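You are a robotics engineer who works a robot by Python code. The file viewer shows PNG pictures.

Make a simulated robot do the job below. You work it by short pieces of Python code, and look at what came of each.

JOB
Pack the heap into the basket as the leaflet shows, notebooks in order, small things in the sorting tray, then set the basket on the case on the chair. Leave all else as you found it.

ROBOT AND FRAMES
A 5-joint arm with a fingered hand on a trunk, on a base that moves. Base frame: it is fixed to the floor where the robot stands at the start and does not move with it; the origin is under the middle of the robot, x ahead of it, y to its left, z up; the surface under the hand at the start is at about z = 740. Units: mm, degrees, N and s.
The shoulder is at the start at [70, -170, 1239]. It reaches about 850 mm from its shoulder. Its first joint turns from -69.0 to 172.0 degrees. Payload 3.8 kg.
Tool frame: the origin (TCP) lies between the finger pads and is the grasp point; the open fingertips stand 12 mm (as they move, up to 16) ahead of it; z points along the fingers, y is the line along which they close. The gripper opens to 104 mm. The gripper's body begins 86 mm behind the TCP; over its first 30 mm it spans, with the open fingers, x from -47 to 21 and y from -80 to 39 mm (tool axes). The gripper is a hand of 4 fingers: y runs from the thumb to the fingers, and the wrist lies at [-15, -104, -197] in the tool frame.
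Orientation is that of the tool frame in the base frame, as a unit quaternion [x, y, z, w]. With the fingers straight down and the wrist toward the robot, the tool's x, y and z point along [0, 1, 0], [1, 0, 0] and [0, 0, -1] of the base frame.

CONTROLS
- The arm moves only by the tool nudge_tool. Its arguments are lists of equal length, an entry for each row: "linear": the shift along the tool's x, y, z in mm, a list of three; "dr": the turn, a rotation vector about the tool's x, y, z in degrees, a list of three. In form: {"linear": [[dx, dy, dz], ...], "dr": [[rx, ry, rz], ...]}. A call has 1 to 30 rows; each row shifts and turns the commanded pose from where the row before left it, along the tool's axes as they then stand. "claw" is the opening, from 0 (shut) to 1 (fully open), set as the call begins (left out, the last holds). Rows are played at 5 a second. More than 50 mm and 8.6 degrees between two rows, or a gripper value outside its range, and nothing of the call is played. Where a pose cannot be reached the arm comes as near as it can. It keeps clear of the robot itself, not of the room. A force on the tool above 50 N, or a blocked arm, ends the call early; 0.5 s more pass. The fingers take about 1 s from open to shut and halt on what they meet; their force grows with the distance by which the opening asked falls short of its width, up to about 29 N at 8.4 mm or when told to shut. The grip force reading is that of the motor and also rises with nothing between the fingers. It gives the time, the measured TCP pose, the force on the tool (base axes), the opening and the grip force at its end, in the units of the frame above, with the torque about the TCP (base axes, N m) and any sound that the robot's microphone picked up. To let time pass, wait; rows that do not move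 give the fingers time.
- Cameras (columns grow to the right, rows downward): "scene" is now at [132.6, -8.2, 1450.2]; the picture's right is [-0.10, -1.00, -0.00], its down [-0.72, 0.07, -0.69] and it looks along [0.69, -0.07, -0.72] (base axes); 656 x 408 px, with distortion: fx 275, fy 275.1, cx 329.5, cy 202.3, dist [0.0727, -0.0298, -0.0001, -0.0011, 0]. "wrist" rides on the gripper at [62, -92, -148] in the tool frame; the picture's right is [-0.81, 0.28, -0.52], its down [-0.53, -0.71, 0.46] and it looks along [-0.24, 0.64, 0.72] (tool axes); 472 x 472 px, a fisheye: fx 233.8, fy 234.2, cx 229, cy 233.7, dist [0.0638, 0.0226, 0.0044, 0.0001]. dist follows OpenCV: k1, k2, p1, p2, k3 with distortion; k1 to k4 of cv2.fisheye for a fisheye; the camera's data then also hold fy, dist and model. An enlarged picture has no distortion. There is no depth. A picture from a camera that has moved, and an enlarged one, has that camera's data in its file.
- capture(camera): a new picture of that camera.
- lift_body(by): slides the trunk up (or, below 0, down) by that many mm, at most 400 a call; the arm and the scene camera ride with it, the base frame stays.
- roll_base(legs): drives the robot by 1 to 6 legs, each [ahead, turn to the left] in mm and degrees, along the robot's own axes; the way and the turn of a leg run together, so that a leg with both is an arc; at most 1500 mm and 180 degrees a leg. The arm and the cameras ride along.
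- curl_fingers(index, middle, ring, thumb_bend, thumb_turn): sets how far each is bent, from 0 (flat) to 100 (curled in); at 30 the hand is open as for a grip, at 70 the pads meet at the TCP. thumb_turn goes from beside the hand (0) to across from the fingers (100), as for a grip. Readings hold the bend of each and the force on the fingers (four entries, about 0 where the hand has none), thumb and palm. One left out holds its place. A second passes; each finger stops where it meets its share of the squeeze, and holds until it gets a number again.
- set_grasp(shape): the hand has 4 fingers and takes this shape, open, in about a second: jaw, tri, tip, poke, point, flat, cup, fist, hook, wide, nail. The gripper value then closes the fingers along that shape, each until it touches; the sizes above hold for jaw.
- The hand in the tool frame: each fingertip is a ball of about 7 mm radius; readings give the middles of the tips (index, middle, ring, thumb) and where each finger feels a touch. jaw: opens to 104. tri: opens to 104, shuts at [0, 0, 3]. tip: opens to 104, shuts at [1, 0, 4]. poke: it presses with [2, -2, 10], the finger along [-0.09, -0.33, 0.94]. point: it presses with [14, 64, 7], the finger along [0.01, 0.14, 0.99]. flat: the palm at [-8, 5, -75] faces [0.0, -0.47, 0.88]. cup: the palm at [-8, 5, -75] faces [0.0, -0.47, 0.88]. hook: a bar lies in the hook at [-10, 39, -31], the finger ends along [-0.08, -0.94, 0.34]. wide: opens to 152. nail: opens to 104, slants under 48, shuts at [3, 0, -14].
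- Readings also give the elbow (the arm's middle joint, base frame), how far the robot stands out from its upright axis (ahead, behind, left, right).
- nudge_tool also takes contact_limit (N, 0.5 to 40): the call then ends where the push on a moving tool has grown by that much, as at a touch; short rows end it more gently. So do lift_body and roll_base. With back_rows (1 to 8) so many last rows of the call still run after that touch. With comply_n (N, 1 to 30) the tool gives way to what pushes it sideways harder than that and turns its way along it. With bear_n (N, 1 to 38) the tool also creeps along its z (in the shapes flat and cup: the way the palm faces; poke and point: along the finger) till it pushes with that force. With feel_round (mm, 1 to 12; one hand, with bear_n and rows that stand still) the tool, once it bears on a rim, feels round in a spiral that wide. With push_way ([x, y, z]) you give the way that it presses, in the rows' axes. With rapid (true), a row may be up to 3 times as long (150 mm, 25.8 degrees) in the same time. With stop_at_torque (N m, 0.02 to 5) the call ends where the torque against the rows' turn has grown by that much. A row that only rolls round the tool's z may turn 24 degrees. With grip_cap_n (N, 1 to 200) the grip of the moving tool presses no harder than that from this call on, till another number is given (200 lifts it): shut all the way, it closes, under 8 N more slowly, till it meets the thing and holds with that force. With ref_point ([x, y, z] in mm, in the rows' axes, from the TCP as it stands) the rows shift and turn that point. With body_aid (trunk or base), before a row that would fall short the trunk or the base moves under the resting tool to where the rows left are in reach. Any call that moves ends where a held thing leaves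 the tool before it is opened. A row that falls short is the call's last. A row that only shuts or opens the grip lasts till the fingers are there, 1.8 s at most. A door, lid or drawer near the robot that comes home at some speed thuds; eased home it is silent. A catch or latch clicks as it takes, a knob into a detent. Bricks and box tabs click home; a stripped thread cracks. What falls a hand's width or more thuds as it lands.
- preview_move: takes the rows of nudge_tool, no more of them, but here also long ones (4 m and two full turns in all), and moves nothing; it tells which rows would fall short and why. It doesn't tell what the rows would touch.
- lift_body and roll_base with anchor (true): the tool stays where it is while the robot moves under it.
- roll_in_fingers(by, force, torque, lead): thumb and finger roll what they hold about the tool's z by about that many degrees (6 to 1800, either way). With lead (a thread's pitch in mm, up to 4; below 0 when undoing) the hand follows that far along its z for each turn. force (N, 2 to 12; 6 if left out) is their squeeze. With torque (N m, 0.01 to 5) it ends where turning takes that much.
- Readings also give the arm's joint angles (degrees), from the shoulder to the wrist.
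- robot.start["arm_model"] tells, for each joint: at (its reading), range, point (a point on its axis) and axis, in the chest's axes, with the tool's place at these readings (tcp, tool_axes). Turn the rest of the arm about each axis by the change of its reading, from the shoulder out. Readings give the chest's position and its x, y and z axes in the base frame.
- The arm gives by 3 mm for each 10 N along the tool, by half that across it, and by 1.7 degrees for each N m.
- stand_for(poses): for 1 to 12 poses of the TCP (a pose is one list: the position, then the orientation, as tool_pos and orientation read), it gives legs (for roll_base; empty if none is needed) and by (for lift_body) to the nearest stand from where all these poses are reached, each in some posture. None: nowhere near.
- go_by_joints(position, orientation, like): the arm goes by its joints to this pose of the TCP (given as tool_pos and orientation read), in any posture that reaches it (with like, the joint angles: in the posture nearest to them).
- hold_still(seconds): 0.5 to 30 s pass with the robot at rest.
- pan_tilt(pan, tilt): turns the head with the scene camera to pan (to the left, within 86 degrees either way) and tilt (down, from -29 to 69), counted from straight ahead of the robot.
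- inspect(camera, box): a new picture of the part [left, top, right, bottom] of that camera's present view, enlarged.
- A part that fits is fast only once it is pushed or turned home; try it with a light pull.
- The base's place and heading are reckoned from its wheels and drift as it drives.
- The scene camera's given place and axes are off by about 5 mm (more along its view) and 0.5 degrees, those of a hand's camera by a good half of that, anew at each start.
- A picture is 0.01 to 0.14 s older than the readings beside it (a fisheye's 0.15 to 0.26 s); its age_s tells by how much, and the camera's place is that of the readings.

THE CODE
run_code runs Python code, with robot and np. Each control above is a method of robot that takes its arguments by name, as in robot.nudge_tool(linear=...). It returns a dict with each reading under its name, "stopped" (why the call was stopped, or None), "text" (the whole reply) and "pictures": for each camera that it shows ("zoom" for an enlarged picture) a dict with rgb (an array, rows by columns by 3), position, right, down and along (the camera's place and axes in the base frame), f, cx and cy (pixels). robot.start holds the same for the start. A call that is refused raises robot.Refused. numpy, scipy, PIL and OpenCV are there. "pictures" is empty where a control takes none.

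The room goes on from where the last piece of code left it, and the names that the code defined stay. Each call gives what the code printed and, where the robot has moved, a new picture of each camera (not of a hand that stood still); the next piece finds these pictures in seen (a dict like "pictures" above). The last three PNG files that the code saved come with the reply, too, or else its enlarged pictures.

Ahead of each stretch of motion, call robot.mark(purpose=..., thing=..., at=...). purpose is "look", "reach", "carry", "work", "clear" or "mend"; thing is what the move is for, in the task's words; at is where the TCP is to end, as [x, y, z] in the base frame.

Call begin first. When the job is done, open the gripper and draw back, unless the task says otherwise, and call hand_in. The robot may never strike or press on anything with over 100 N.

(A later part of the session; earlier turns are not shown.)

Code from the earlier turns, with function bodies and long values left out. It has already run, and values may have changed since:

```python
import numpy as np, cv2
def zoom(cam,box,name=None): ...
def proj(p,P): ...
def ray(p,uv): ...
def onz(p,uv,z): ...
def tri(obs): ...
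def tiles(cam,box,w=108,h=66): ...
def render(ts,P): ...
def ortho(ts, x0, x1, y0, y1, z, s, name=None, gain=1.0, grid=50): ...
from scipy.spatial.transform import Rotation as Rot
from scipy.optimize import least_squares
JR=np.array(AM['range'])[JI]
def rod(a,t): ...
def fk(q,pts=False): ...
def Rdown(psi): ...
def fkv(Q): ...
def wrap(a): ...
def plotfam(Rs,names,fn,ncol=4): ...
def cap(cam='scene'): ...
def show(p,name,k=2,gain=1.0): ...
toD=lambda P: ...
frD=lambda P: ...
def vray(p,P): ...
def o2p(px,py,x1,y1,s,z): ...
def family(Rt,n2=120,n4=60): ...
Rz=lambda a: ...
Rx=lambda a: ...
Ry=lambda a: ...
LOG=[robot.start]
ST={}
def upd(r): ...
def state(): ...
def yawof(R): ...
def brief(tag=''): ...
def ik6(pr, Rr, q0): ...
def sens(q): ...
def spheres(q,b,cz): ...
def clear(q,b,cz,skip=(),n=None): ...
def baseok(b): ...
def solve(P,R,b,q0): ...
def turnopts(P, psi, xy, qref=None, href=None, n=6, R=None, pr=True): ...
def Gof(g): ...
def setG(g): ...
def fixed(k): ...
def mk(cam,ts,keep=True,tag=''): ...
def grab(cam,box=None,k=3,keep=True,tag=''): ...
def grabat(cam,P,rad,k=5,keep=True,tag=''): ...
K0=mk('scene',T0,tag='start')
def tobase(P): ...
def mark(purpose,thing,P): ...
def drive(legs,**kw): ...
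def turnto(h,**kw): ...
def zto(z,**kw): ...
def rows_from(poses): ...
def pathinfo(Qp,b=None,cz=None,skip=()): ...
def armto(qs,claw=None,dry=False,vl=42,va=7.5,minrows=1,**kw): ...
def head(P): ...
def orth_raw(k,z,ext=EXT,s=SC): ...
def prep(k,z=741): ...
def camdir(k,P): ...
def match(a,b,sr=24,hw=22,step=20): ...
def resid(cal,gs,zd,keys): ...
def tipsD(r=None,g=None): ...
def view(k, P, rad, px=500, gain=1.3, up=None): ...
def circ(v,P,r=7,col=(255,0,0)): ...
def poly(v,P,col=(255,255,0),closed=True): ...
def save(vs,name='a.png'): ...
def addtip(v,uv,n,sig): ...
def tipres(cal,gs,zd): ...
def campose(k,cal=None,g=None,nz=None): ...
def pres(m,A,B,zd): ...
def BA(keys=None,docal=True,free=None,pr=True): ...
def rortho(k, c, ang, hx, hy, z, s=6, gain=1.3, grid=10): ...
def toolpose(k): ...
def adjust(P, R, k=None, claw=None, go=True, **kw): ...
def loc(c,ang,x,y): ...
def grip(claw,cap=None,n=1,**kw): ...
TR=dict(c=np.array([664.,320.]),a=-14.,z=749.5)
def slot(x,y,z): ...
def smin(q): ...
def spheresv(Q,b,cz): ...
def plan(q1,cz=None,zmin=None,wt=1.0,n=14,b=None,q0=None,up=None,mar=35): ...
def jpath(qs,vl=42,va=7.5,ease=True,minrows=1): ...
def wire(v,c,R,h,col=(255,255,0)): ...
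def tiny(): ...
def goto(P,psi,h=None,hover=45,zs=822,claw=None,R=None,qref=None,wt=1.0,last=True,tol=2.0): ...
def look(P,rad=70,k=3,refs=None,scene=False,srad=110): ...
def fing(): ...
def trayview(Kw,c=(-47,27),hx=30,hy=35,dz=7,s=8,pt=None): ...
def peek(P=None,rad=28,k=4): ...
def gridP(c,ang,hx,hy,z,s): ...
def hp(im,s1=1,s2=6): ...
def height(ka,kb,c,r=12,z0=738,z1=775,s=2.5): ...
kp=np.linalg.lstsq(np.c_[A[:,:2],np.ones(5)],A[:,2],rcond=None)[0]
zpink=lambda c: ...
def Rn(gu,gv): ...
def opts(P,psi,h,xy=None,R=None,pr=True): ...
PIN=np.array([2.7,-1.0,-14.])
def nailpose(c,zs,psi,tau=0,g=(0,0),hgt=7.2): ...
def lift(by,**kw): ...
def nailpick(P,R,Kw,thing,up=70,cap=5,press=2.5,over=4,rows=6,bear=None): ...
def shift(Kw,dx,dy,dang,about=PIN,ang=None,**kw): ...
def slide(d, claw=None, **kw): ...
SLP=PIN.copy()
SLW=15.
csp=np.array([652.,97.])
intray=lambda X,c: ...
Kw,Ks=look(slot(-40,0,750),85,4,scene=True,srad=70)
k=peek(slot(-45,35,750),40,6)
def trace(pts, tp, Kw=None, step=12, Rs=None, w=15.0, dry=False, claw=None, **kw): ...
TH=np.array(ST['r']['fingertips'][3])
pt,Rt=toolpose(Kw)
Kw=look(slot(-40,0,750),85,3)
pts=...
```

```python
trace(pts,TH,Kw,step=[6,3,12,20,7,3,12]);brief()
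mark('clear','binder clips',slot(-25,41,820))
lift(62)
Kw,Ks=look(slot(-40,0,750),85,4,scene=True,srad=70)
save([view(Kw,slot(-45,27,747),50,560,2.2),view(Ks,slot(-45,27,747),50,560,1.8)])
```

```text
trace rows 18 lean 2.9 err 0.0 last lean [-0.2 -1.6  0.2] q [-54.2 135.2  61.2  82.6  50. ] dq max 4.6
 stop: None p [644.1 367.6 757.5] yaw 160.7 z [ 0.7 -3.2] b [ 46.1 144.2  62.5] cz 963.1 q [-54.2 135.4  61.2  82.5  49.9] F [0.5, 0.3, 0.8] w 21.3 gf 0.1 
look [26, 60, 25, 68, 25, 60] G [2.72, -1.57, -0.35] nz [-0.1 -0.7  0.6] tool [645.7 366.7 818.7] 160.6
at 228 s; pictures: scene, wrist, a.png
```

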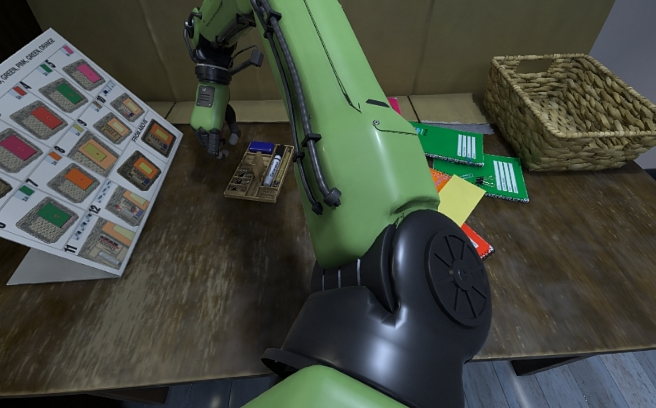

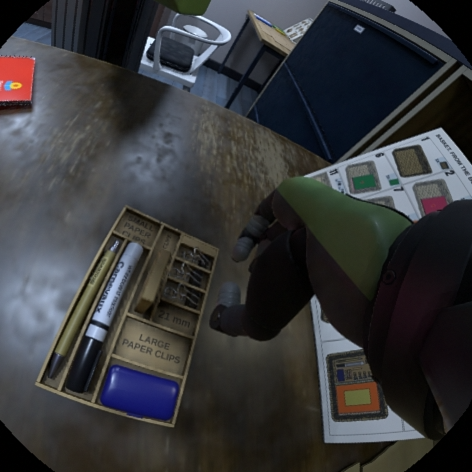

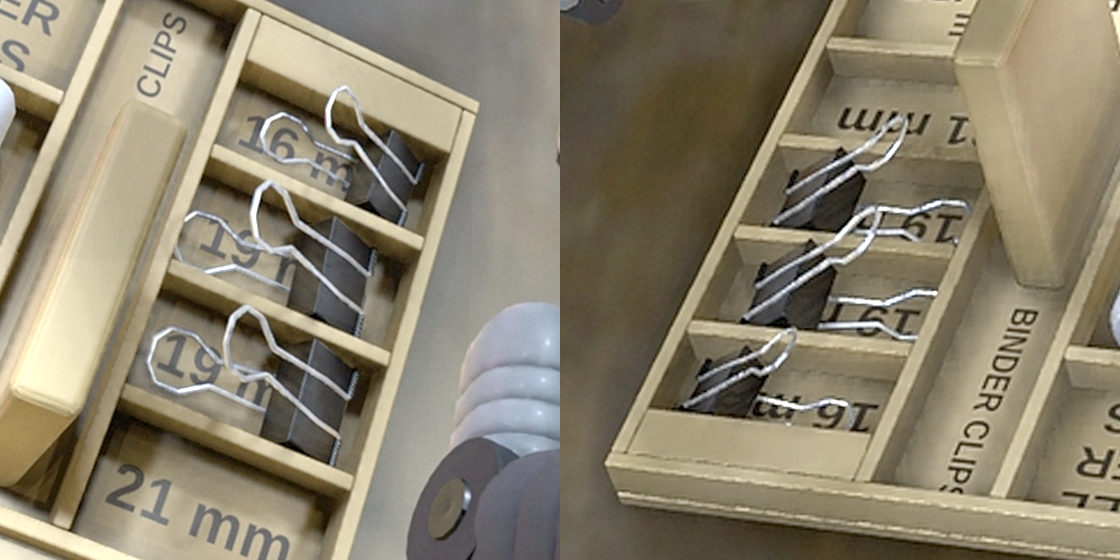

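```python
c1=loc(csp,69,-4,3.3);P1,R1=nailpose(c1,zpink(c1),69,0,kp[:2])
opts(P1,69,62.5,R=R1);Ps,Rs=nailpose(slot(-73,-43.5,0),752,166,0);opts(Ps,166,62.5,R=Rs)
mark('reach','paper clip',P1)
goto(P1,69,None,hover=14,zs=815,claw=0.175,R=R1)
Kw=look(P1+[0,30,0],110,3)
k=peek(np.r_[c1,760],25,5);k['i']=Kw['i'];fing()
save([rortho(kk,c1,69,22,30,zpink(c1)+.5,8,1.3,5) for kk in (k,K0)],'a.png')
```

```text
h62 [-54  71  79  11  63] cz1277 mg12 s4/6 cl155
rows 14 z 816..1136 tilt max 5 clear (79, 'desk', 12)
goto stop: None p [648.3  95.1 765.6] yaw 68.8 z [ 3.9 -2.8] b [ 45.7 144.   62.5] cz 1291.1 q [-54.1  71.1  79.6  10.4  63. ] F [0.5, -1.0, 0.5] w 18.1 gf 0.1 
look [125, 81, 81] G [2.09, -1.04, -0.41] nz [-1.4 -0.1 -0.2] tool [648.7  94.6 766.2] 68.7
  ff [0.1, 0.0, 0.1, 0.1, 0.0, 0.1] touch None tips [3.7, 17.2, -13.3] [2.8, -16.8, -15.2]
at 237 s; pictures: scene, wrist, a.png
```

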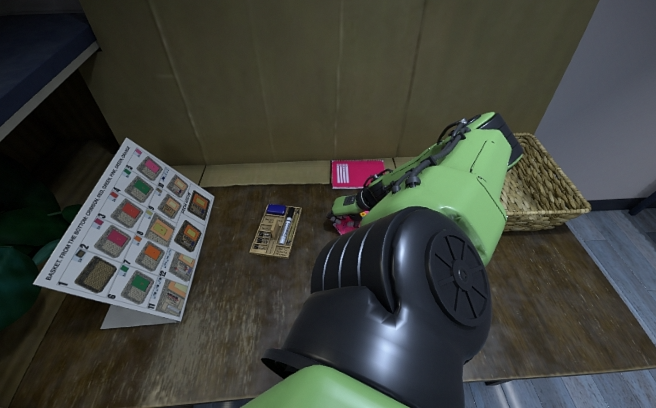

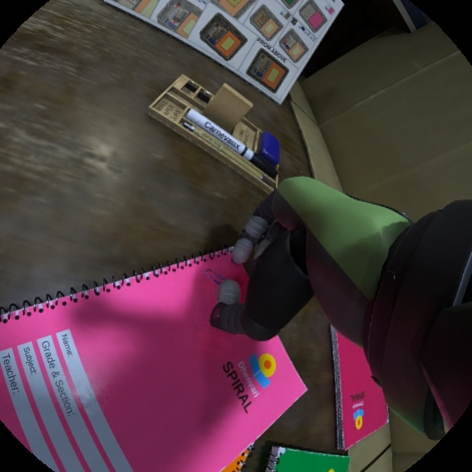

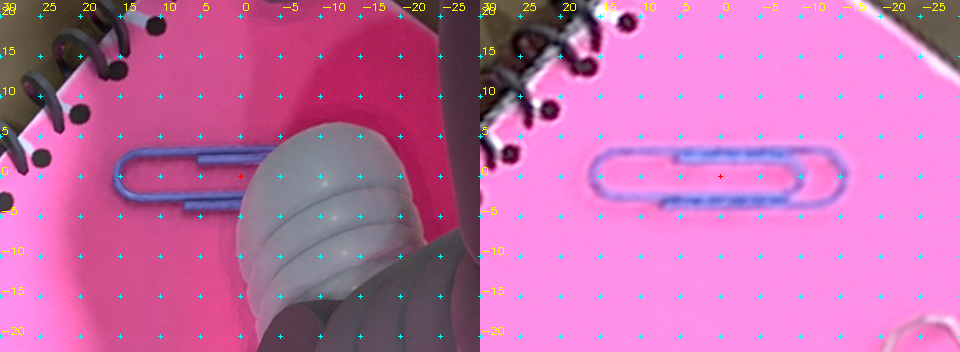

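```python
def clippick(P,thing='paper clip',cap=5,bear=3,up=25):
    mark('reach',thing,P)
    zto(P[2]-5,contact_limit=3);brief();fing()
    upd(robot.nudge_tool(linear=[[0,0,0]]*4,dr=[[0,0,0]]*4,bear_n=bear));brief();fing()
    upd(robot.nudge_tool(linear=[[0,0,0]]*7,dr=[[0,0,0]]*7,claw=0,grip_cap_n=cap,bear_n=bear));brief();fing()
    k=grabat('wrist',state()['p']+[0,0,10],22,5,keep=False);pt,Rt=toolpose(k);v0=view(k,pt+Rt@[3,0,-9],30,450,2.0)
    if up:
        lift(up);brief();fing()
        k=grabat('wrist',state()['p']+[0,0,10],22,5,keep=False);pt,Rt=toolpose(k);v1=view(k,pt+Rt@[3,0,-9],30,450,2.0);save([v0,v1])
    else: save([v0])
clippick(P1,up=55)
```

```text
stop: None p [649.2  95.6 745.9] yaw 68.6 z [ 4.  -3.1] b [ 46.9 144.8  62.4] cz 1273.3 q [-54.   70.8  79.5  10.3  62.8] F [0.6, -0.5, -0.8] w 18.1 gf 0.0 
  ff [0.1, 0.0, 0.0, 0.0, 0.1, 0.0] touch None tips [3.7, 17.2, -13.3] [2.8, -16.8, -15.2]
 stop: None p [648.3  95.8 745.8] yaw 68.6 z [ 4.2 -3. ] b [ 46.6 144.6  62.4] cz 1273.4 q [-53.9  70.6  79.6  10.2  62.5] F [0.2, 0.0, 1.7] w 18.2 gf 0.0 
  ff [0.0, 0.0, 0.1, 0.0, 0.8, 0.0] touch [None, None, None, [3.1, -17.9, -7.3]] tips [3.7, 17.2, -13.3] [2.8, -16.8, -15.2]
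 stop: None p [648.4  93.  745.3] yaw 68.6 z [ 4.2 -3. ] b [ 46.5 144.8  62.4] cz 1273.3 q [-53.9  70.5  79.4  10.4  62.4] F [0.8, 0.7, 0.7] w 0.0 gf 4.9 
  ff [0.0, 0.0, 0.0, 0.0, 0.1, 0.0] touch None tips [3.6, 4.5, -13.6] [3.0, -6.3, -14.5]
 stop: None p [646.4  94.  801.5] yaw 68.9 z [ 4.2 -3. ] b [ 45.4 145.1  62.4] cz 1327.0 q [-54.   70.6  79.5  10.3  62.4] F [-0.2, -0.2, -0.9] w 0.0 gf 5.6 
  ff [0.0, 0.1, 0.0, 0.1, 0.1, 0.1] touch None tips [3.6, 4.5, -13.6] [3.0, -6.3, -14.5]
at 242 s; pictures: scene, wrist, a.png
```

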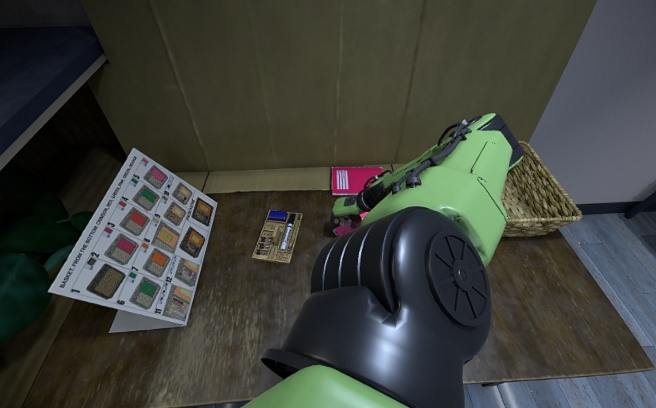

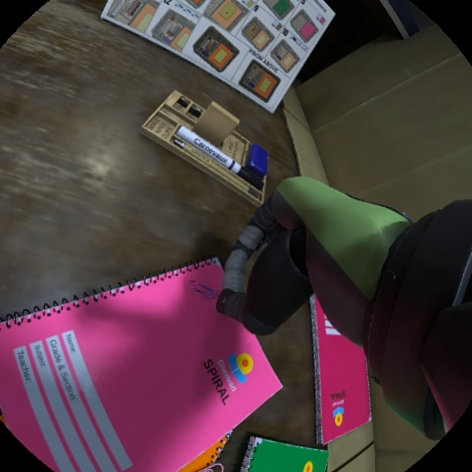

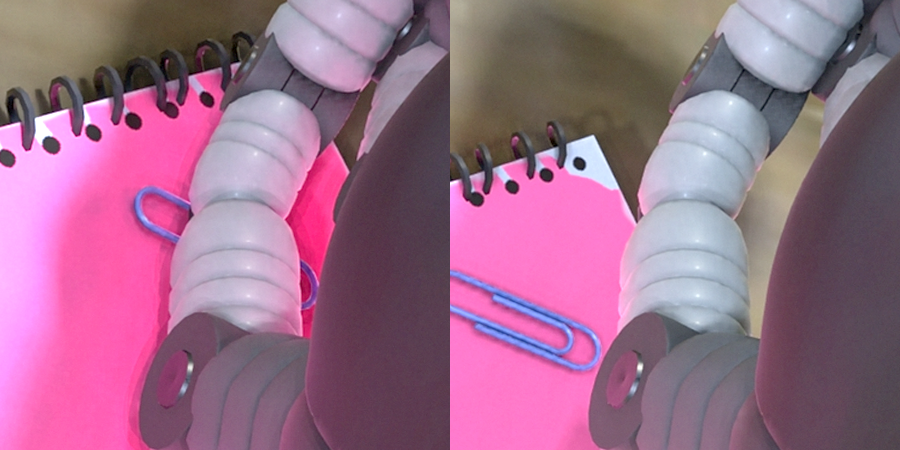

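```python
Kw=look(P1+[0,30,0],110,3)
k=peek(np.r_[c1,760],25,5);k['i']=Kw['i']
print(height(K0,Kw,(697,33)),height(K0,Kw,(575,-45)),height(K0,Kw,(530,25)))
save([rortho(kk,c1,69,22,30,zpink(c1)+.5,8,1.3,5) for kk in (k,K0)],'a.png')
```

```text
look [92, 37, 89] G [2.1, -0.99, -0.41] nz [ 0.   0.4 -3.3] tool [646.6  93.7 797.9] 68.8
(785.7, 0.92) (739.0, 0.0) (754.7, 0.32)
at 242 s; pictures: a.png
```

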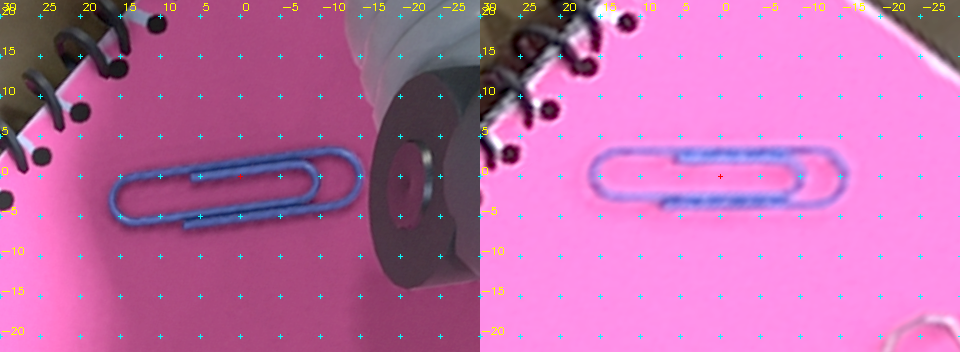

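```python
def press(P,F=3,maxd=14):
    # lower the trunk until the fingers really carry about F
    zto(P[2]-maxd,contact_limit=F);brief();fing()
def pinch(cap=5,bear=3,up=25):
    upd(robot.nudge_tool(linear=[[0,0,0]]*7,dr=[[0,0,0]]*7,claw=0,grip_cap_n=cap,bear_n=bear));brief();fing()
    k=grabat('wrist',state()['p']+[0,0,10],22,5,keep=False);pt,Rt=toolpose(k);v0=view(k,pt+Rt@[3,0,-9],30,450,2.0)
    if up:
        lift(up);brief();fing()
        k=grabat('wrist',state()['p']+[0,0,10],22,5,keep=False);pt,Rt=toolpose(k);v1=view(k,pt+Rt@[3,0,-9],30,450,2.0);save([v0,v1])
    else: save([v0])
c1b=loc(c1,69,-1.3,0.5);P1,R1=nailpose(c1b,750,75,0,(0.06,-0.116))
mark('mend','paper clip',P1)
adjust(P1,R1,Kw,claw=0.175,minrows=3)
zto(757);press(P1,3,7)
upd(robot.nudge_tool(linear=[[0,0,0]]*5,dr=[[0,0,0]]*5,bear_n=3));brief();fing()
k=grabat('wrist',state()['p']+[0,0,10],22,5,keep=False);pt,Rt=toolpose(k);save([view(k,pt+Rt@[3,0,-9],35,500,2.0)])
```

```text
adjust [  3.2  -0.8 -56.3] rot [-3.7  0.9  6. ] dq [-4.4  6.6  0.8  1.8  1. ] dz 13.5 e 0.00
rows 3 z 800..813 tilt max 7 clear (62, 'desk', 12)
 stop: the force on the tool changed by as much as was asked; the commanded pose is now the measured one p [651.2  92.9 745.5] yaw 74.3 z [ 3.7 -6.5] b [ 46.9 144.1  62.4] cz 1259.4 q [-58.4  77.2  80.5  11.6  63.8] F [0.6, -1.5, 1.8] w 18.5 gf 0.1 
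  ff [0.3, 0.0, 0.0, 0.0, 0.7, 0.0] touch [[7.2, 11.3, -6.9], None, None, [2.7, -17.9, -6.3]] tips [3.6, 15.9, -13.6] [2.1, -16.5, -15.1]
 stop: None p [649.9  94.1 746.2] yaw 74.3 z [ 3.7 -6.5] b [ 46.4 144.1  62.4] cz 1259.4 q [-58.4  77.1  80.6  11.5  63.6] F [0.4, 0.9, 1.8] w 18.9 gf 0.1 
  ff [1.1, 0.0, 0.1, 0.0, 0.4, 0.0] touch [[5.0, 11.4, -7.6], None, None, [3.7, -16.7, -6.8]] tips [3.6, 15.9, -13.6] [2.1, -16.5, -15.1]
at 248 s; pictures: scene, wrist, a.png
```

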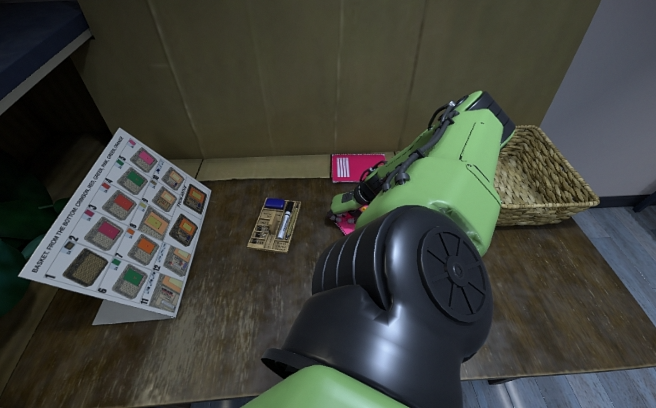

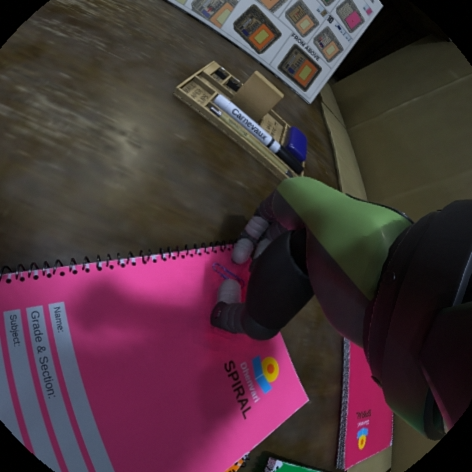

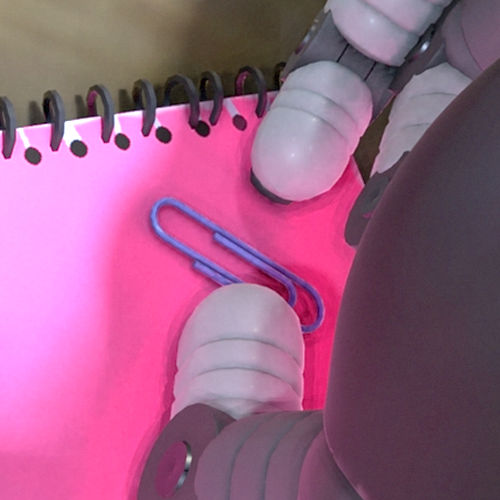

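```python
lift(-3);brief();fing();tiny()
```

```text
stop: None p [650.5  94.1 742.7] yaw 74.6 z [ 3.8 -6.3] b [ 43.1 143.8  62.4] cz 1256.2 q [-58.3  77.2  80.4  11.8  63.8] F [1.0, 0.2, 11.4] w 18.8 gf 0.0 
  ff [8.1, 0.0, 0.1, 0.0, 2.5, 0.0] touch [[5.5, 17.0, -8.6], None, None, [2.9, -16.1, -8.0]] tips [3.6, 15.2, -14.6] [2.1, -16.5, -15.1]
at 249 s; pictures: scene, wrist, a.png
```

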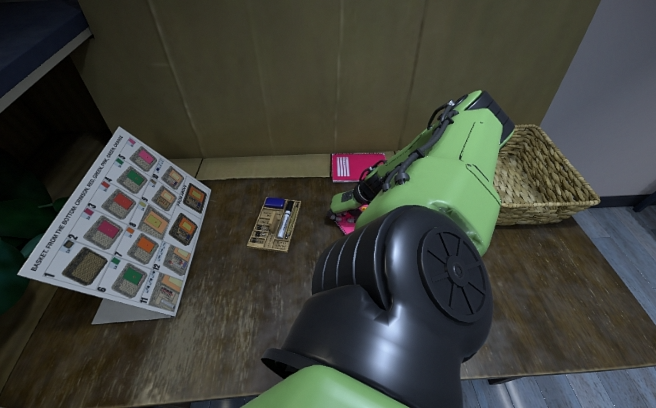

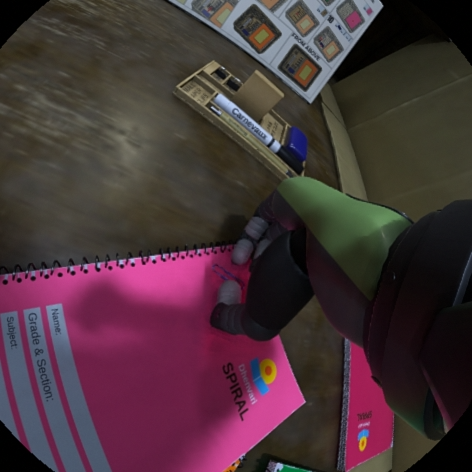

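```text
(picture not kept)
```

```python
pinch(5,4,55)
```

```text
stop: None p [651.2  97.5 744.4] yaw 74.4 z [ 3.8 -6.3] b [ 43.6 145.2  62.4] cz 1257.3 q [-58.3  77.4  80.6  11.7  64. ] F [1.7, 3.1, 9.9] w 6.9 gf 0.0 
  ff [8.8, 0.0, 0.0, 0.0, 0.8, 0.0] touch [[6.3, 12.1, -6.9], None, None, [3.3, -11.2, -7.9]] tips [3.4, 7.8, -13.1] [2.0, -11.2, -15.7]
 stop: None p [651.9  94.  796.3] yaw 74.3 z [ 3.7 -6.5] b [ 45.  143.7  62.4] cz 1310.4 q [-58.4  77.2  80.6  11.5  63.7] F [-1.4, 0.4, -0.8] w 0.4 gf 4.8 
  ff [0.0, 0.0, 0.1, 0.0, 0.0, 0.0] touch None tips [3.8, 3.9, -13.5] [3.0, -6.7, -14.6]
at 251 s; pictures: scene, wrist, a.png
```

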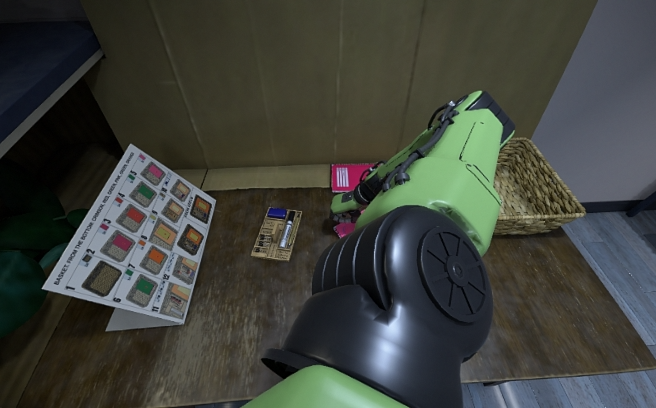

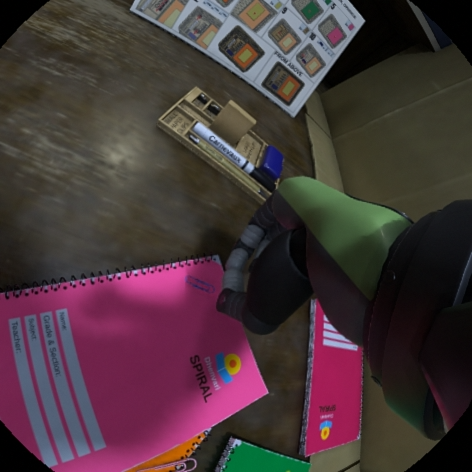

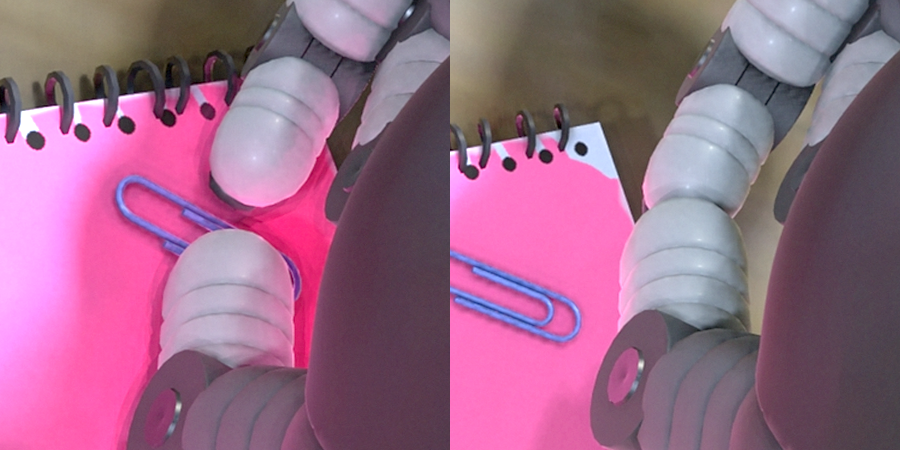

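```python
print([ (r.get('clock'),r.get('stopped')) for r in LOG[-6:]])
Kw=look(P1+[0,30,0],110,3)
k=peek(np.r_[c1,760],25,5);k['i']=Kw['i']
save([rortho(kk,c1b,75,22,30,zpink(c1)+.5,8,1.3,5) for kk in (k,)],'a.png')
```

```text
[(244.7, None), (246.3, 'the force on the tool changed by as much as was asked; the commanded pose is now the measured one'), (247.8, None), (248.5, None), (249.4, None), (250.7, None)]
look [91, 28, 81] G [1.9, -0.86, -0.42] nz [-0.8 -0.2  0.5] tool [650.1  92.8 798.1] 74.3
at 251 s; pictures: a.png
```

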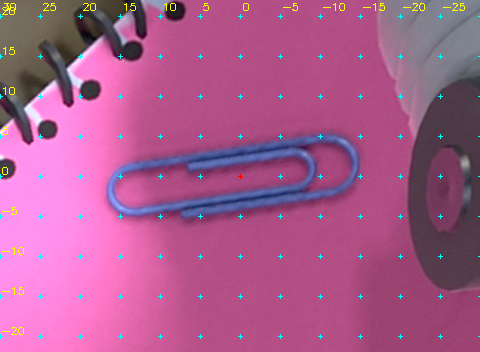

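```python
def fsum(): 
    f=ST['r']['finger forces'];return f[0]+f[4]
def nudge_small(d,claw=None,n=2,**kw):
    s=state();pm,Rm=fk(s['q']);C=Rz(s['b'][2]);pr=pm+C.T@np.array(d,float)
    def f(q):
        p,R=fk(q);return np.r_[p+R@SLP-pr-Rm@SLP,Rot.from_matrix(R@Rm.T).as_rotvec()*SLW]
    q=least_squares(f,s['q'],bounds=(JR[:,0],JR[:,1])).x
    lin,dr=rows_from([fk(s['q']),fk(q)]);lin+=[[0,0,0]]*(n-1);dr+=[[0,0,0]]*(n-1)
    if claw is not None: kw['claw']=float(claw)
    return upd(robot.nudge_tool(linear=lin,dr=dr,**kw))
def setforce(F=4,lo=2.8,hi=5.5,n=5):
    for i in range(n):
        f=fsum();print('   f',ST['r']['finger forces'],'z %.1f'%state()['p'][2])
        if lo<=f<=hi: return True
        nudge_small([0,0,np.clip((f-F)/3.3,-1.2,2)])
    print('   f',ST['r']['finger forces']);return lo<=fsum()<=hi
def inhand(r=30):
    k=grabat('wrist',state()['p']+[0,0,10],22,5,keep=False);pt,Rt=toolpose(k);return view(k,pt+Rt@[3,0,-9],r,450,2.0)
c1c=loc(c1b,75,0,1);P1,R1=nailpose(c1c,752.5,79,0,(0.05,-0.08))
mark('mend','paper clip',P1)
adjust(P1,R1,Kw,claw=0.165,minrows=3)
zto(746.3);brief();fing()
setforce()
grip(0,5,n=8);brief();fing()
save([inhand()])
```

```text
adjust [ -1.4   0.8 -51.4] rot [1.7 1.3 4.4] dq [-0.1  0.5 -2.4  6.5 -2.3] dz 5.3 e 0.00
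rows 3 z 797..802 tilt max 8 clear (56, 'desk', 12)
 stop: None p [649.9  95.1 746.6] yaw 78.9 z [ 3.1 -4.7] b [ 45.4 145.5  62.4] cz 1256.1 q [-58.7  77.8  78.4  17.7  61.6] F [-0.2, 0.1, 0.2] w 15.9 gf 0.1 
  ff [0.0, 0.1, 0.1, 0.0, 0.1, 0.1] touch None tips [2.8, 15.2, -13.1] [2.9, -16.1, -14.6]
   f [0.0, 0.1, 0.1, 0.0, 0.1, 0.1] z 746.6
   f [0.0, 0.1, 0.0, 0.0, 0.6, 0.0] z 745.9
   f [0.4, 0.1, 0.0, 0.0, 1.1, 0.1] z 744.1
   f [0.3, 0.0, 0.0, 0.1, 1.0, 0.0] z 744.1
   f [0.9, 0.1, 0.1, 0.0, 3.7, 0.0] z 743.3
 stop: None p [649.3  94.5 743.1] yaw 78.6 z [ 4.1 -4.4] b [ 45.1 145.4  62.4] cz 1256.0 q [-57.8  76.4  78.7  16.5  60.1] F [-0.3, -1.2, 3.6] w 0.9 gf 5.3 
  ff [4.0, 0.1, 0.0, 0.0, 0.0, 0.1] touch [[6.2, 2.3, -10.3], None, None, None] tips [4.3, 3.6, -16.5] [3.2, -8.9, -15.6]
at 258 s; pictures: scene, wrist, a.png
```

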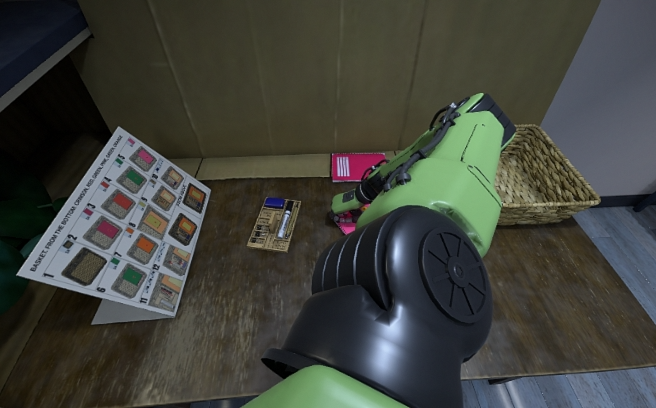

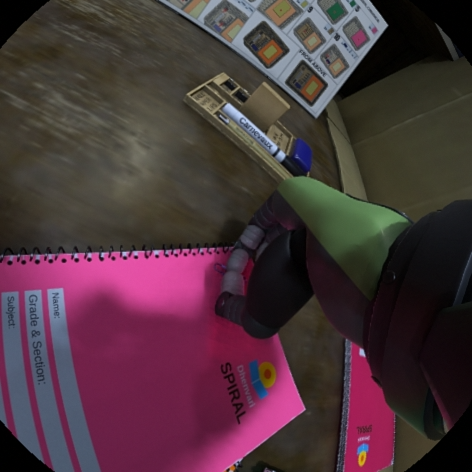

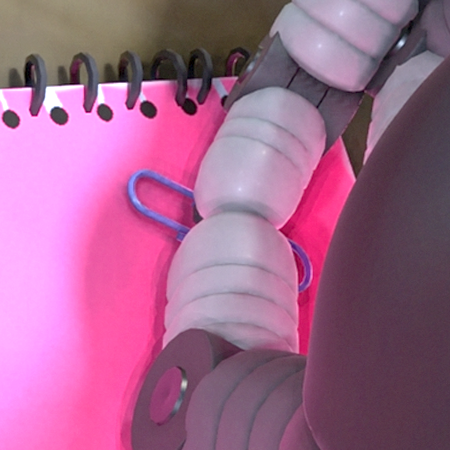

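```python
nudge_small([0,0,4],n=1);grip(0.16,n=3);brief()
v0=inhand()
nudge_small([0,0,-4.2]);fing()
setforce(8,6,11)
v1=inhand()
grip(0,5,n=10);brief();fing()
save([v0,v1,inhand()])
```

```text
stop: None p [648.4  95.  747.2] yaw 79.1 z [ 2.7 -4.6] b [ 45.7 145.5  62.4] cz 1256.0 q [-58.6  77.7  78.2  18.   61.5] F [0.7, -0.5, -0.6] w 16.5 gf 0.1 
  ff [2.1, 0.0, 0.0, 0.0, 2.8, 0.0] touch [[6.8, 11.2, -7.5], None, None, [3.4, -15.5, -8.5]] tips [3.2, 16.1, -13.6] [2.0, -16.0, -15.0]
   f [2.1, 0.0, 0.0, 0.0, 2.8, 0.0] z 745.2
   f [2.2, 0.1, 0.0, 0.1, 3.9, 0.0] z 743.7
 stop: None p [649.6  96.  743.6] yaw 78.1 z [ 4.4 -4.2] b [ 43.8 145.6  62.4] cz 1255.1 q [-57.4  76.1  78.6  16.2  59.8] F [-0.3, 2.0, 5.2] w 4.8 gf 4.6 
  ff [5.2, 0.0, 0.1, 0.1, 5.8, 0.0] touch [[4.1, 2.4, -9.7], None, None, [3.2, -8.3, -8.0]] tips [3.8, 7.1, -14.9] [1.6, -11.3, -16.3]
at 265 s; pictures: scene, wrist, a.png
```

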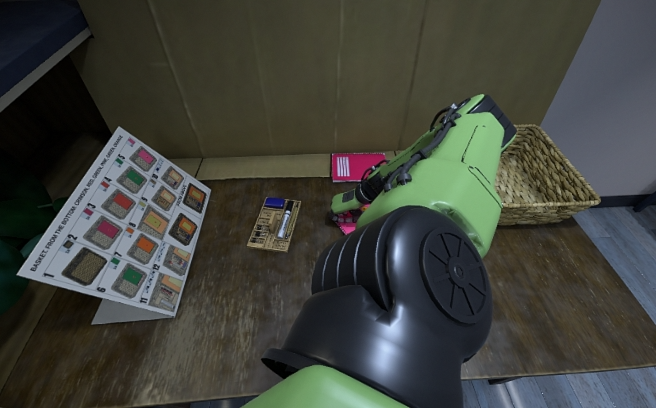

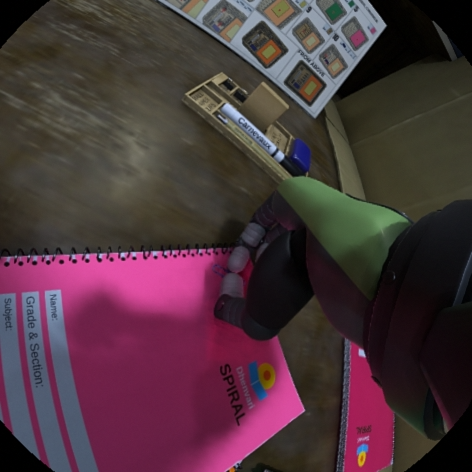

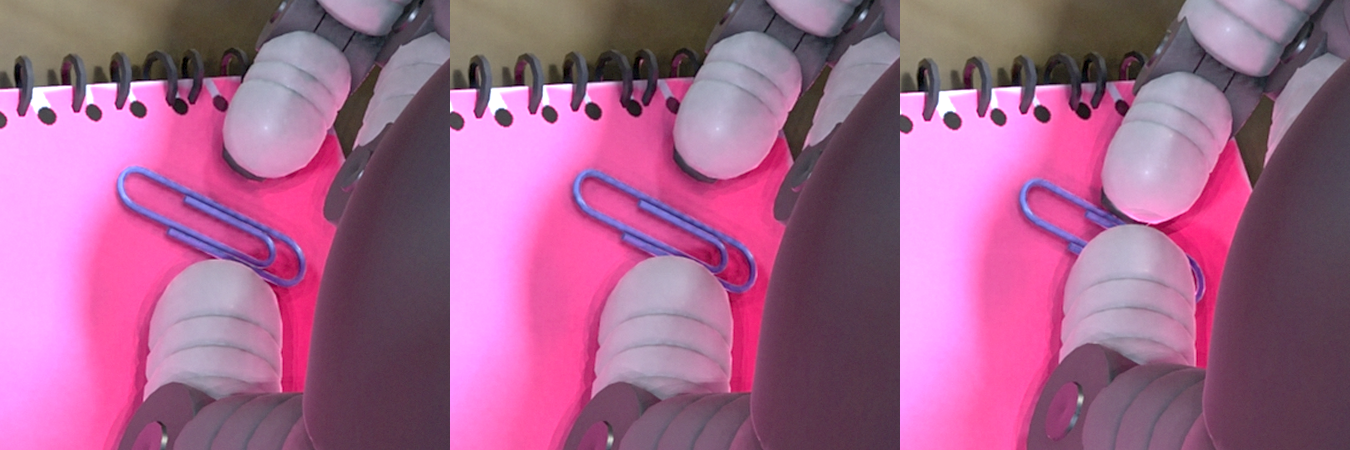

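```python
mark('carry','paper clip',slot(-73,-43.5,745))
lift(65,contact_limit=20);brief();fing()
save([inhand()])
for tau in (0,-8,8):
  for y in (166,-14):
    Ps,Rs=nailpose(slot(-73,-43.5,0),752,y,tau);print(tau,y)
    for h in (48,55,62.4,70): opts(Ps,y,h,R=Rs)
```

```text
stop: the held thing left the tool; the commanded pose is now the measured one p [648.7  95.1 746.6] yaw 78.1 z [ 4.4 -4.2] b [ 44.4 144.1  62.4] cz 1261.0 q [-57.5  75.9  78.6  16.2  59.6] F [0.5, 0.3, 0.5] w 0.1 gf 4.9 
  ff [0.1, 0.0, 0.0, 0.0, 0.0, 0.1] touch None tips [4.8, 2.6, -14.8] [2.0, -7.7, -15.8]
0 166
  h55 [-58 137  83  63  37] cz1047 mg8 s4/19 cl145
0 -14
  h62 [  -7   37  118 -104   83] cz1163 mg11 s6/33 cl84
  h70 [-18  39 106 -88  96] cz1253 mg27 s5/27 cl145
-8 166
  h55 [-62 142  78  69  42] cz1044 mg4 s4/20 cl141
-8 -14
  h55 [   4   33  127 -112   75] cz1081 mg3 s12/46 cl-9
  h62 [-13  38 117 -92  92] cz1188 mg23 s7/29 cl115
  h70 [-23  42 108 -80 106] cz1251 mg35 s5/26 cl141
8 166
  h55 [-55 132  87  57  31] cz1050 mg11 s4/18 cl146
  h62 [-64 122  84  52  25] cz1124 mg2 s3/11 cl146
8 -14
  h70 [-13  38 105 -98  88] cz1238 mg17 s5/28 cl146
at 266 s; pictures: scene, wrist, a.png
```

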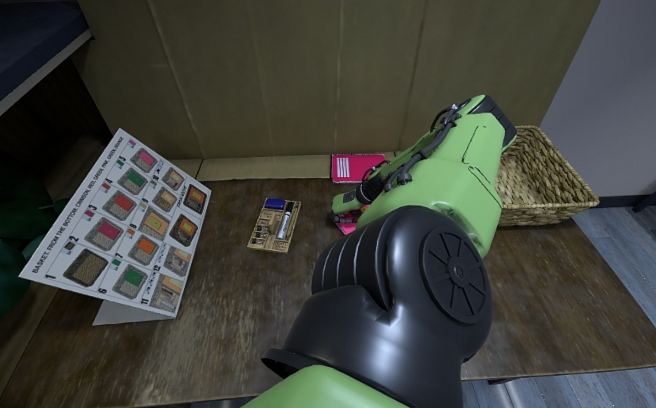

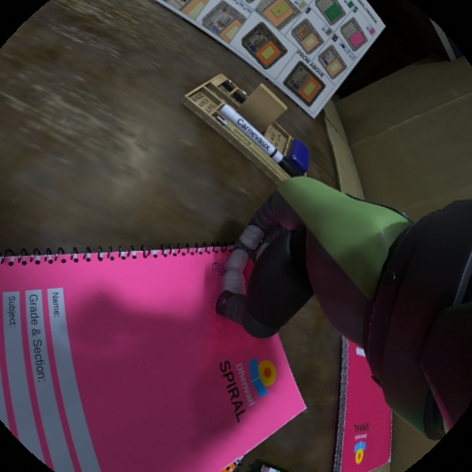

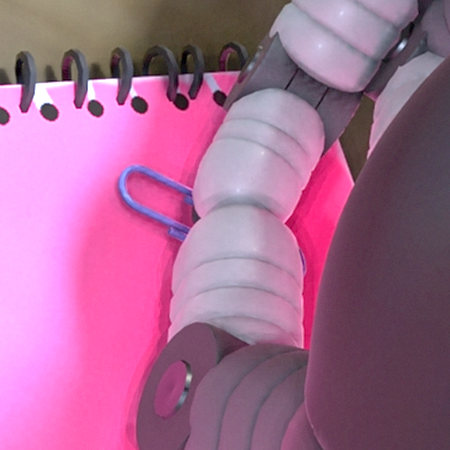

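```python
mark('mend','paper clip',P1)
grip(0.15,n=3);brief();v0=inhand()
nudge_small([0,0,-3.0]);fing()
setforce(4.5,3.5,6.5);fing()
grip(0.035,2.5,n=10);brief();fing()
save([v0,inhand()])
```

```text
stop: None p [648.7  95.3 746.9] yaw 78.1 z [ 4.4 -4.2] b [ 44.3 144.3  62.4] cz 1261.1 q [-57.5  75.9  78.6  16.2  59.6] F [1.0, 0.3, -0.3] w 15.8 gf 0.0 
  ff [0.1, 0.0, 0.0, 0.0, 1.2, 0.0] touch [None, None, None, [3.4, -15.6, -7.4]] tips [3.4, 14.8, -13.2] [2.8, -16.1, -14.4]
   f [0.1, 0.0, 0.0, 0.0, 1.2, 0.0] z 744.8
   f [0.2, 0.0, 0.0, 0.1, 2.9, 0.0] z 744.4
   f [0.7, 0.1, 0.0, 0.0, 4.1, 0.0] z 744.1
  ff [0.7, 0.1, 0.0, 0.0, 4.1, 0.0] touch [[7.4, 10.9, -7.2], None, None, [3.9, -16.6, -7.8]] tips [3.4, 14.8, -13.2] [2.6, -15.7, -16.5]
 stop: None p [649.4  94.9 743.9] yaw 77.6 z [ 5.9 -3.8] b [ 44.8 144.5  62.4] cz 1261.5 q [-56.2  74.3  78.8  14.8  57.8] F [0.4, 0.4, 3.8] w 5.0 gf 2.2 
  ff [2.6, 0.0, 0.0, 0.1, 2.4, 0.0] touch [[4.7, 2.4, -8.5], None, None, [3.2, -9.0, -8.3]] tips [4.3, 7.0, -14.1] [1.8, -11.0, -16.0]
at 271 s; pictures: scene, wrist, a.png
```

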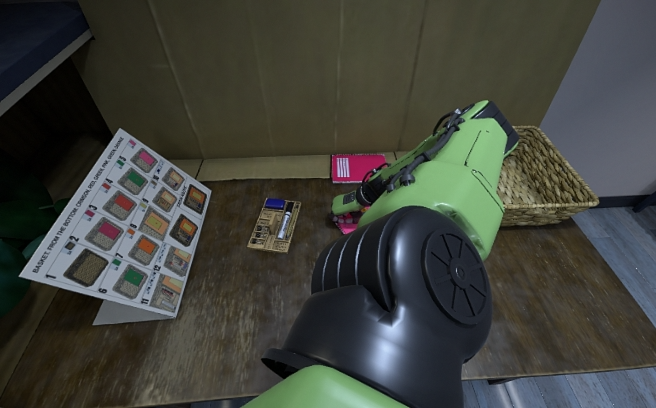

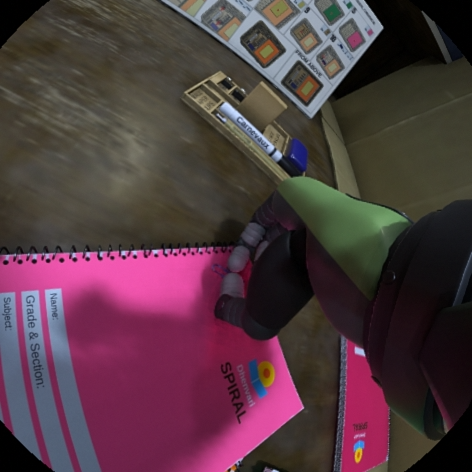

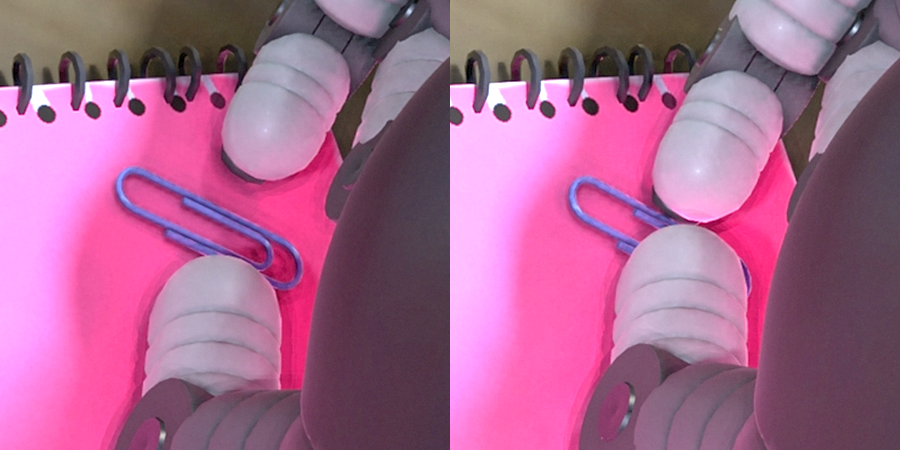

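```python
mark('carry','paper clip',slot(-73,-43.5,745))
lift(14,contact_limit=20);brief();fing()
save([inhand()])
```

```text
stop: the held thing left the tool; the commanded pose is now the measured one p [650.8  95.5 753.4] yaw 77.5 z [ 5.8 -3.9] b [ 45.  144.1  62.4] cz 1271.3 q [-56.2  74.2  78.9  14.7  57.6] F [0.0, 0.3, -0.2] w 2.8 gf 0.0 
  ff [0.0, 0.0, 0.0, 0.0, 0.1, 0.0] touch None tips [3.6, 8.4, -12.3] [1.6, -8.9, -15.2]
at 273 s; pictures: scene, wrist, a.png
```

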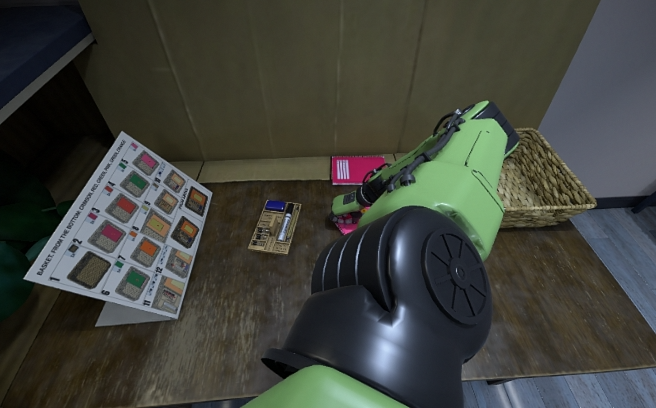

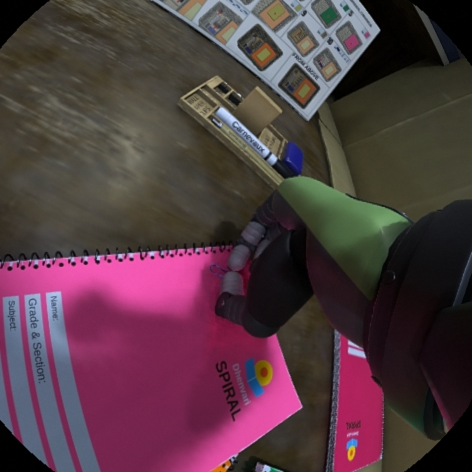

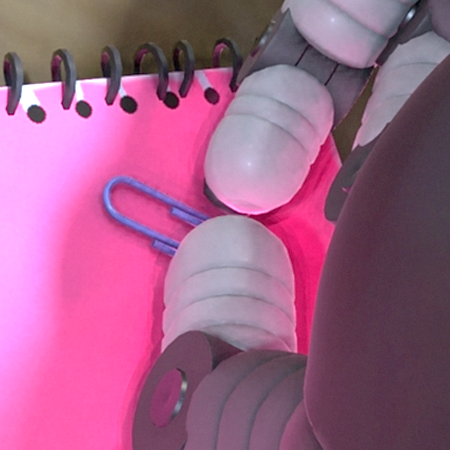

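```python
mark('mend','paper clip',P1)
s=state();Rr=s['R']@Rx(-4.0)
print('y axis z before/after',s['R'][2,1],Rr[2,1])
Rr=s['R']@Rx(4.0) if Rr[2,1]>s['R'][2,1] else Rr
x0=s['p']+s['R']@PIN
trace([x0+[0,0,-8.6]],PIN,Rs=[Rr],step=5,claw=0.15,w=40.);brief();fing()
setforce(3,2.3,4.2);fing();v0=inhand()
grip(0.036,2.5,n=8);brief();fing()
grip(0,2.5,n=4);brief();fing()
save([v0,inhand()])
```

```text
y axis z before/after -0.045121353640609214 0.024219053861774864
trace rows 2 lean 4.6 err 0.9 last lean [ 2.1 -3.9 -1.4] q [-55.2  72.4  81.3   8.1  55.4] dq max 3.6
 stop: None p [650.9  94.6 745.7] yaw 75.6 z [ 8.7 -6.1] b [ 44.5 144.1  62.4] cz 1271.8 q [-55.4  72.4  81.5   7.9  55.4] F [0.1, 0.5, 0.4] w 15.9 gf 0.1 
  ff [0.1, 0.0, 0.1, 0.0, 0.8, 0.1] touch [None, None, None, [4.7, -15.7, -6.3]] tips [3.1, 14.9, -13.7] [2.5, -15.0, -14.7]
   f [0.1, 0.0, 0.1, 0.0, 0.8, 0.1] z 745.7
   f [0.0, 0.1, 0.0, 0.0, 0.6, 0.1] z 745.6
   f [1.4, 0.1, 0.0, 0.0, 1.6, 0.0] z 744.3
  ff [1.4, 0.1, 0.0, 0.0, 1.6, 0.0] touch [[7.1, 9.6, -7.1], None, None, [6.2, -18.2, -8.3]] tips [3.1, 14.9, -13.7] [2.3, -16.1, -14.4]
 stop: None p [650.4  93.6 744.1] yaw 75.6 z [ 9.1 -5.7] b [ 45.3 145.1  62.4] cz 1271.0 q [-54.7  71.7  81.2   8.1  54.6] F [-0.3, 0.4, 2.1] w 4.9 gf 2.4 
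  ff [2.4, 0.1, 0.1, 0.0, 1.6, 0.0] touch [[6.0, 4.1, -7.4], None, None, [4.6, -6.3, -6.8]] tips [4.5, 7.4, -14.2] [3.1, -11.2, -16.3]
 stop: None p [650.8  94.  745.6] yaw 75.6 z [ 9.1 -5.7] b [ 45.  145.1  62.4] cz 1271.0 q [-54.8  71.8  81.2   8.1  54.6] F [0.3, 0.3, 3.2] w 3.1 gf 2.5 
  ff [2.8, 0.1, 0.1, 0.1, 3.5, 0.0] touch [[5.4, 2.5, -9.1], None, None, [4.9, -6.5, -7.2]] tips [4.5, 7.4, -14.2] [1.7, -11.0, -15.0]
at 278 s; pictures: scene, wrist, a.png
```

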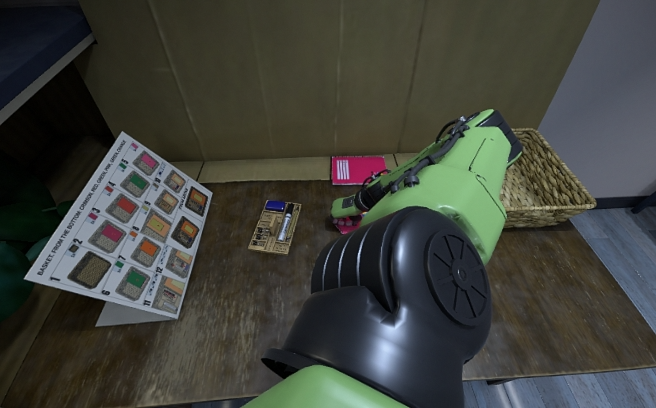

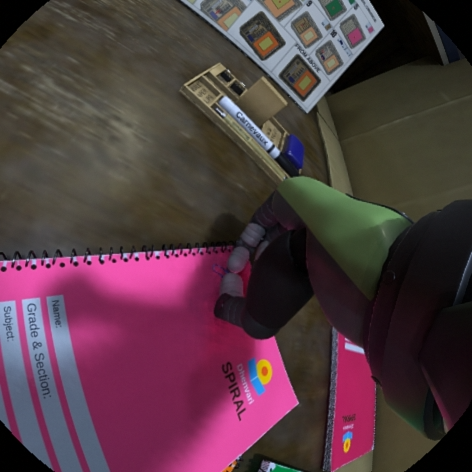

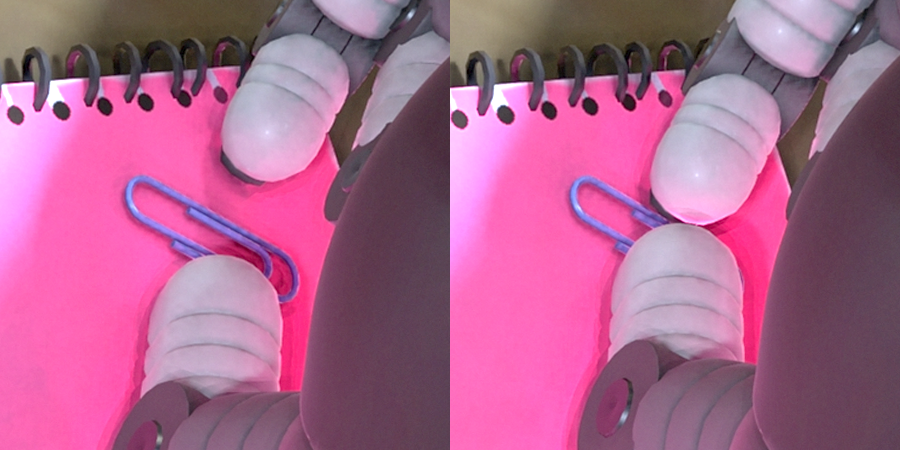

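```python
mark('carry','paper clip',slot(-73,-43.5,745))
lift(16,contact_limit=20);brief();fing()
save([inhand()])
```

```text
stop: the held thing left the tool; the commanded pose is now the measured one p [650.2  93.4 755.5] yaw 75.6 z [ 9.2 -5.6] b [ 44.7 144.9  62.4] cz 1282.9 q [-54.6  71.4  81.1   8.1  54.2] F [0.4, 0.0, -0.9] w 0.2 gf 2.3 
  ff [0.1, 0.1, 0.0, 0.1, 0.0, 0.1] touch None tips [3.0, 4.9, -13.9] [2.7, -9.2, -15.8]
at 279 s; pictures: scene, wrist, a.png
```

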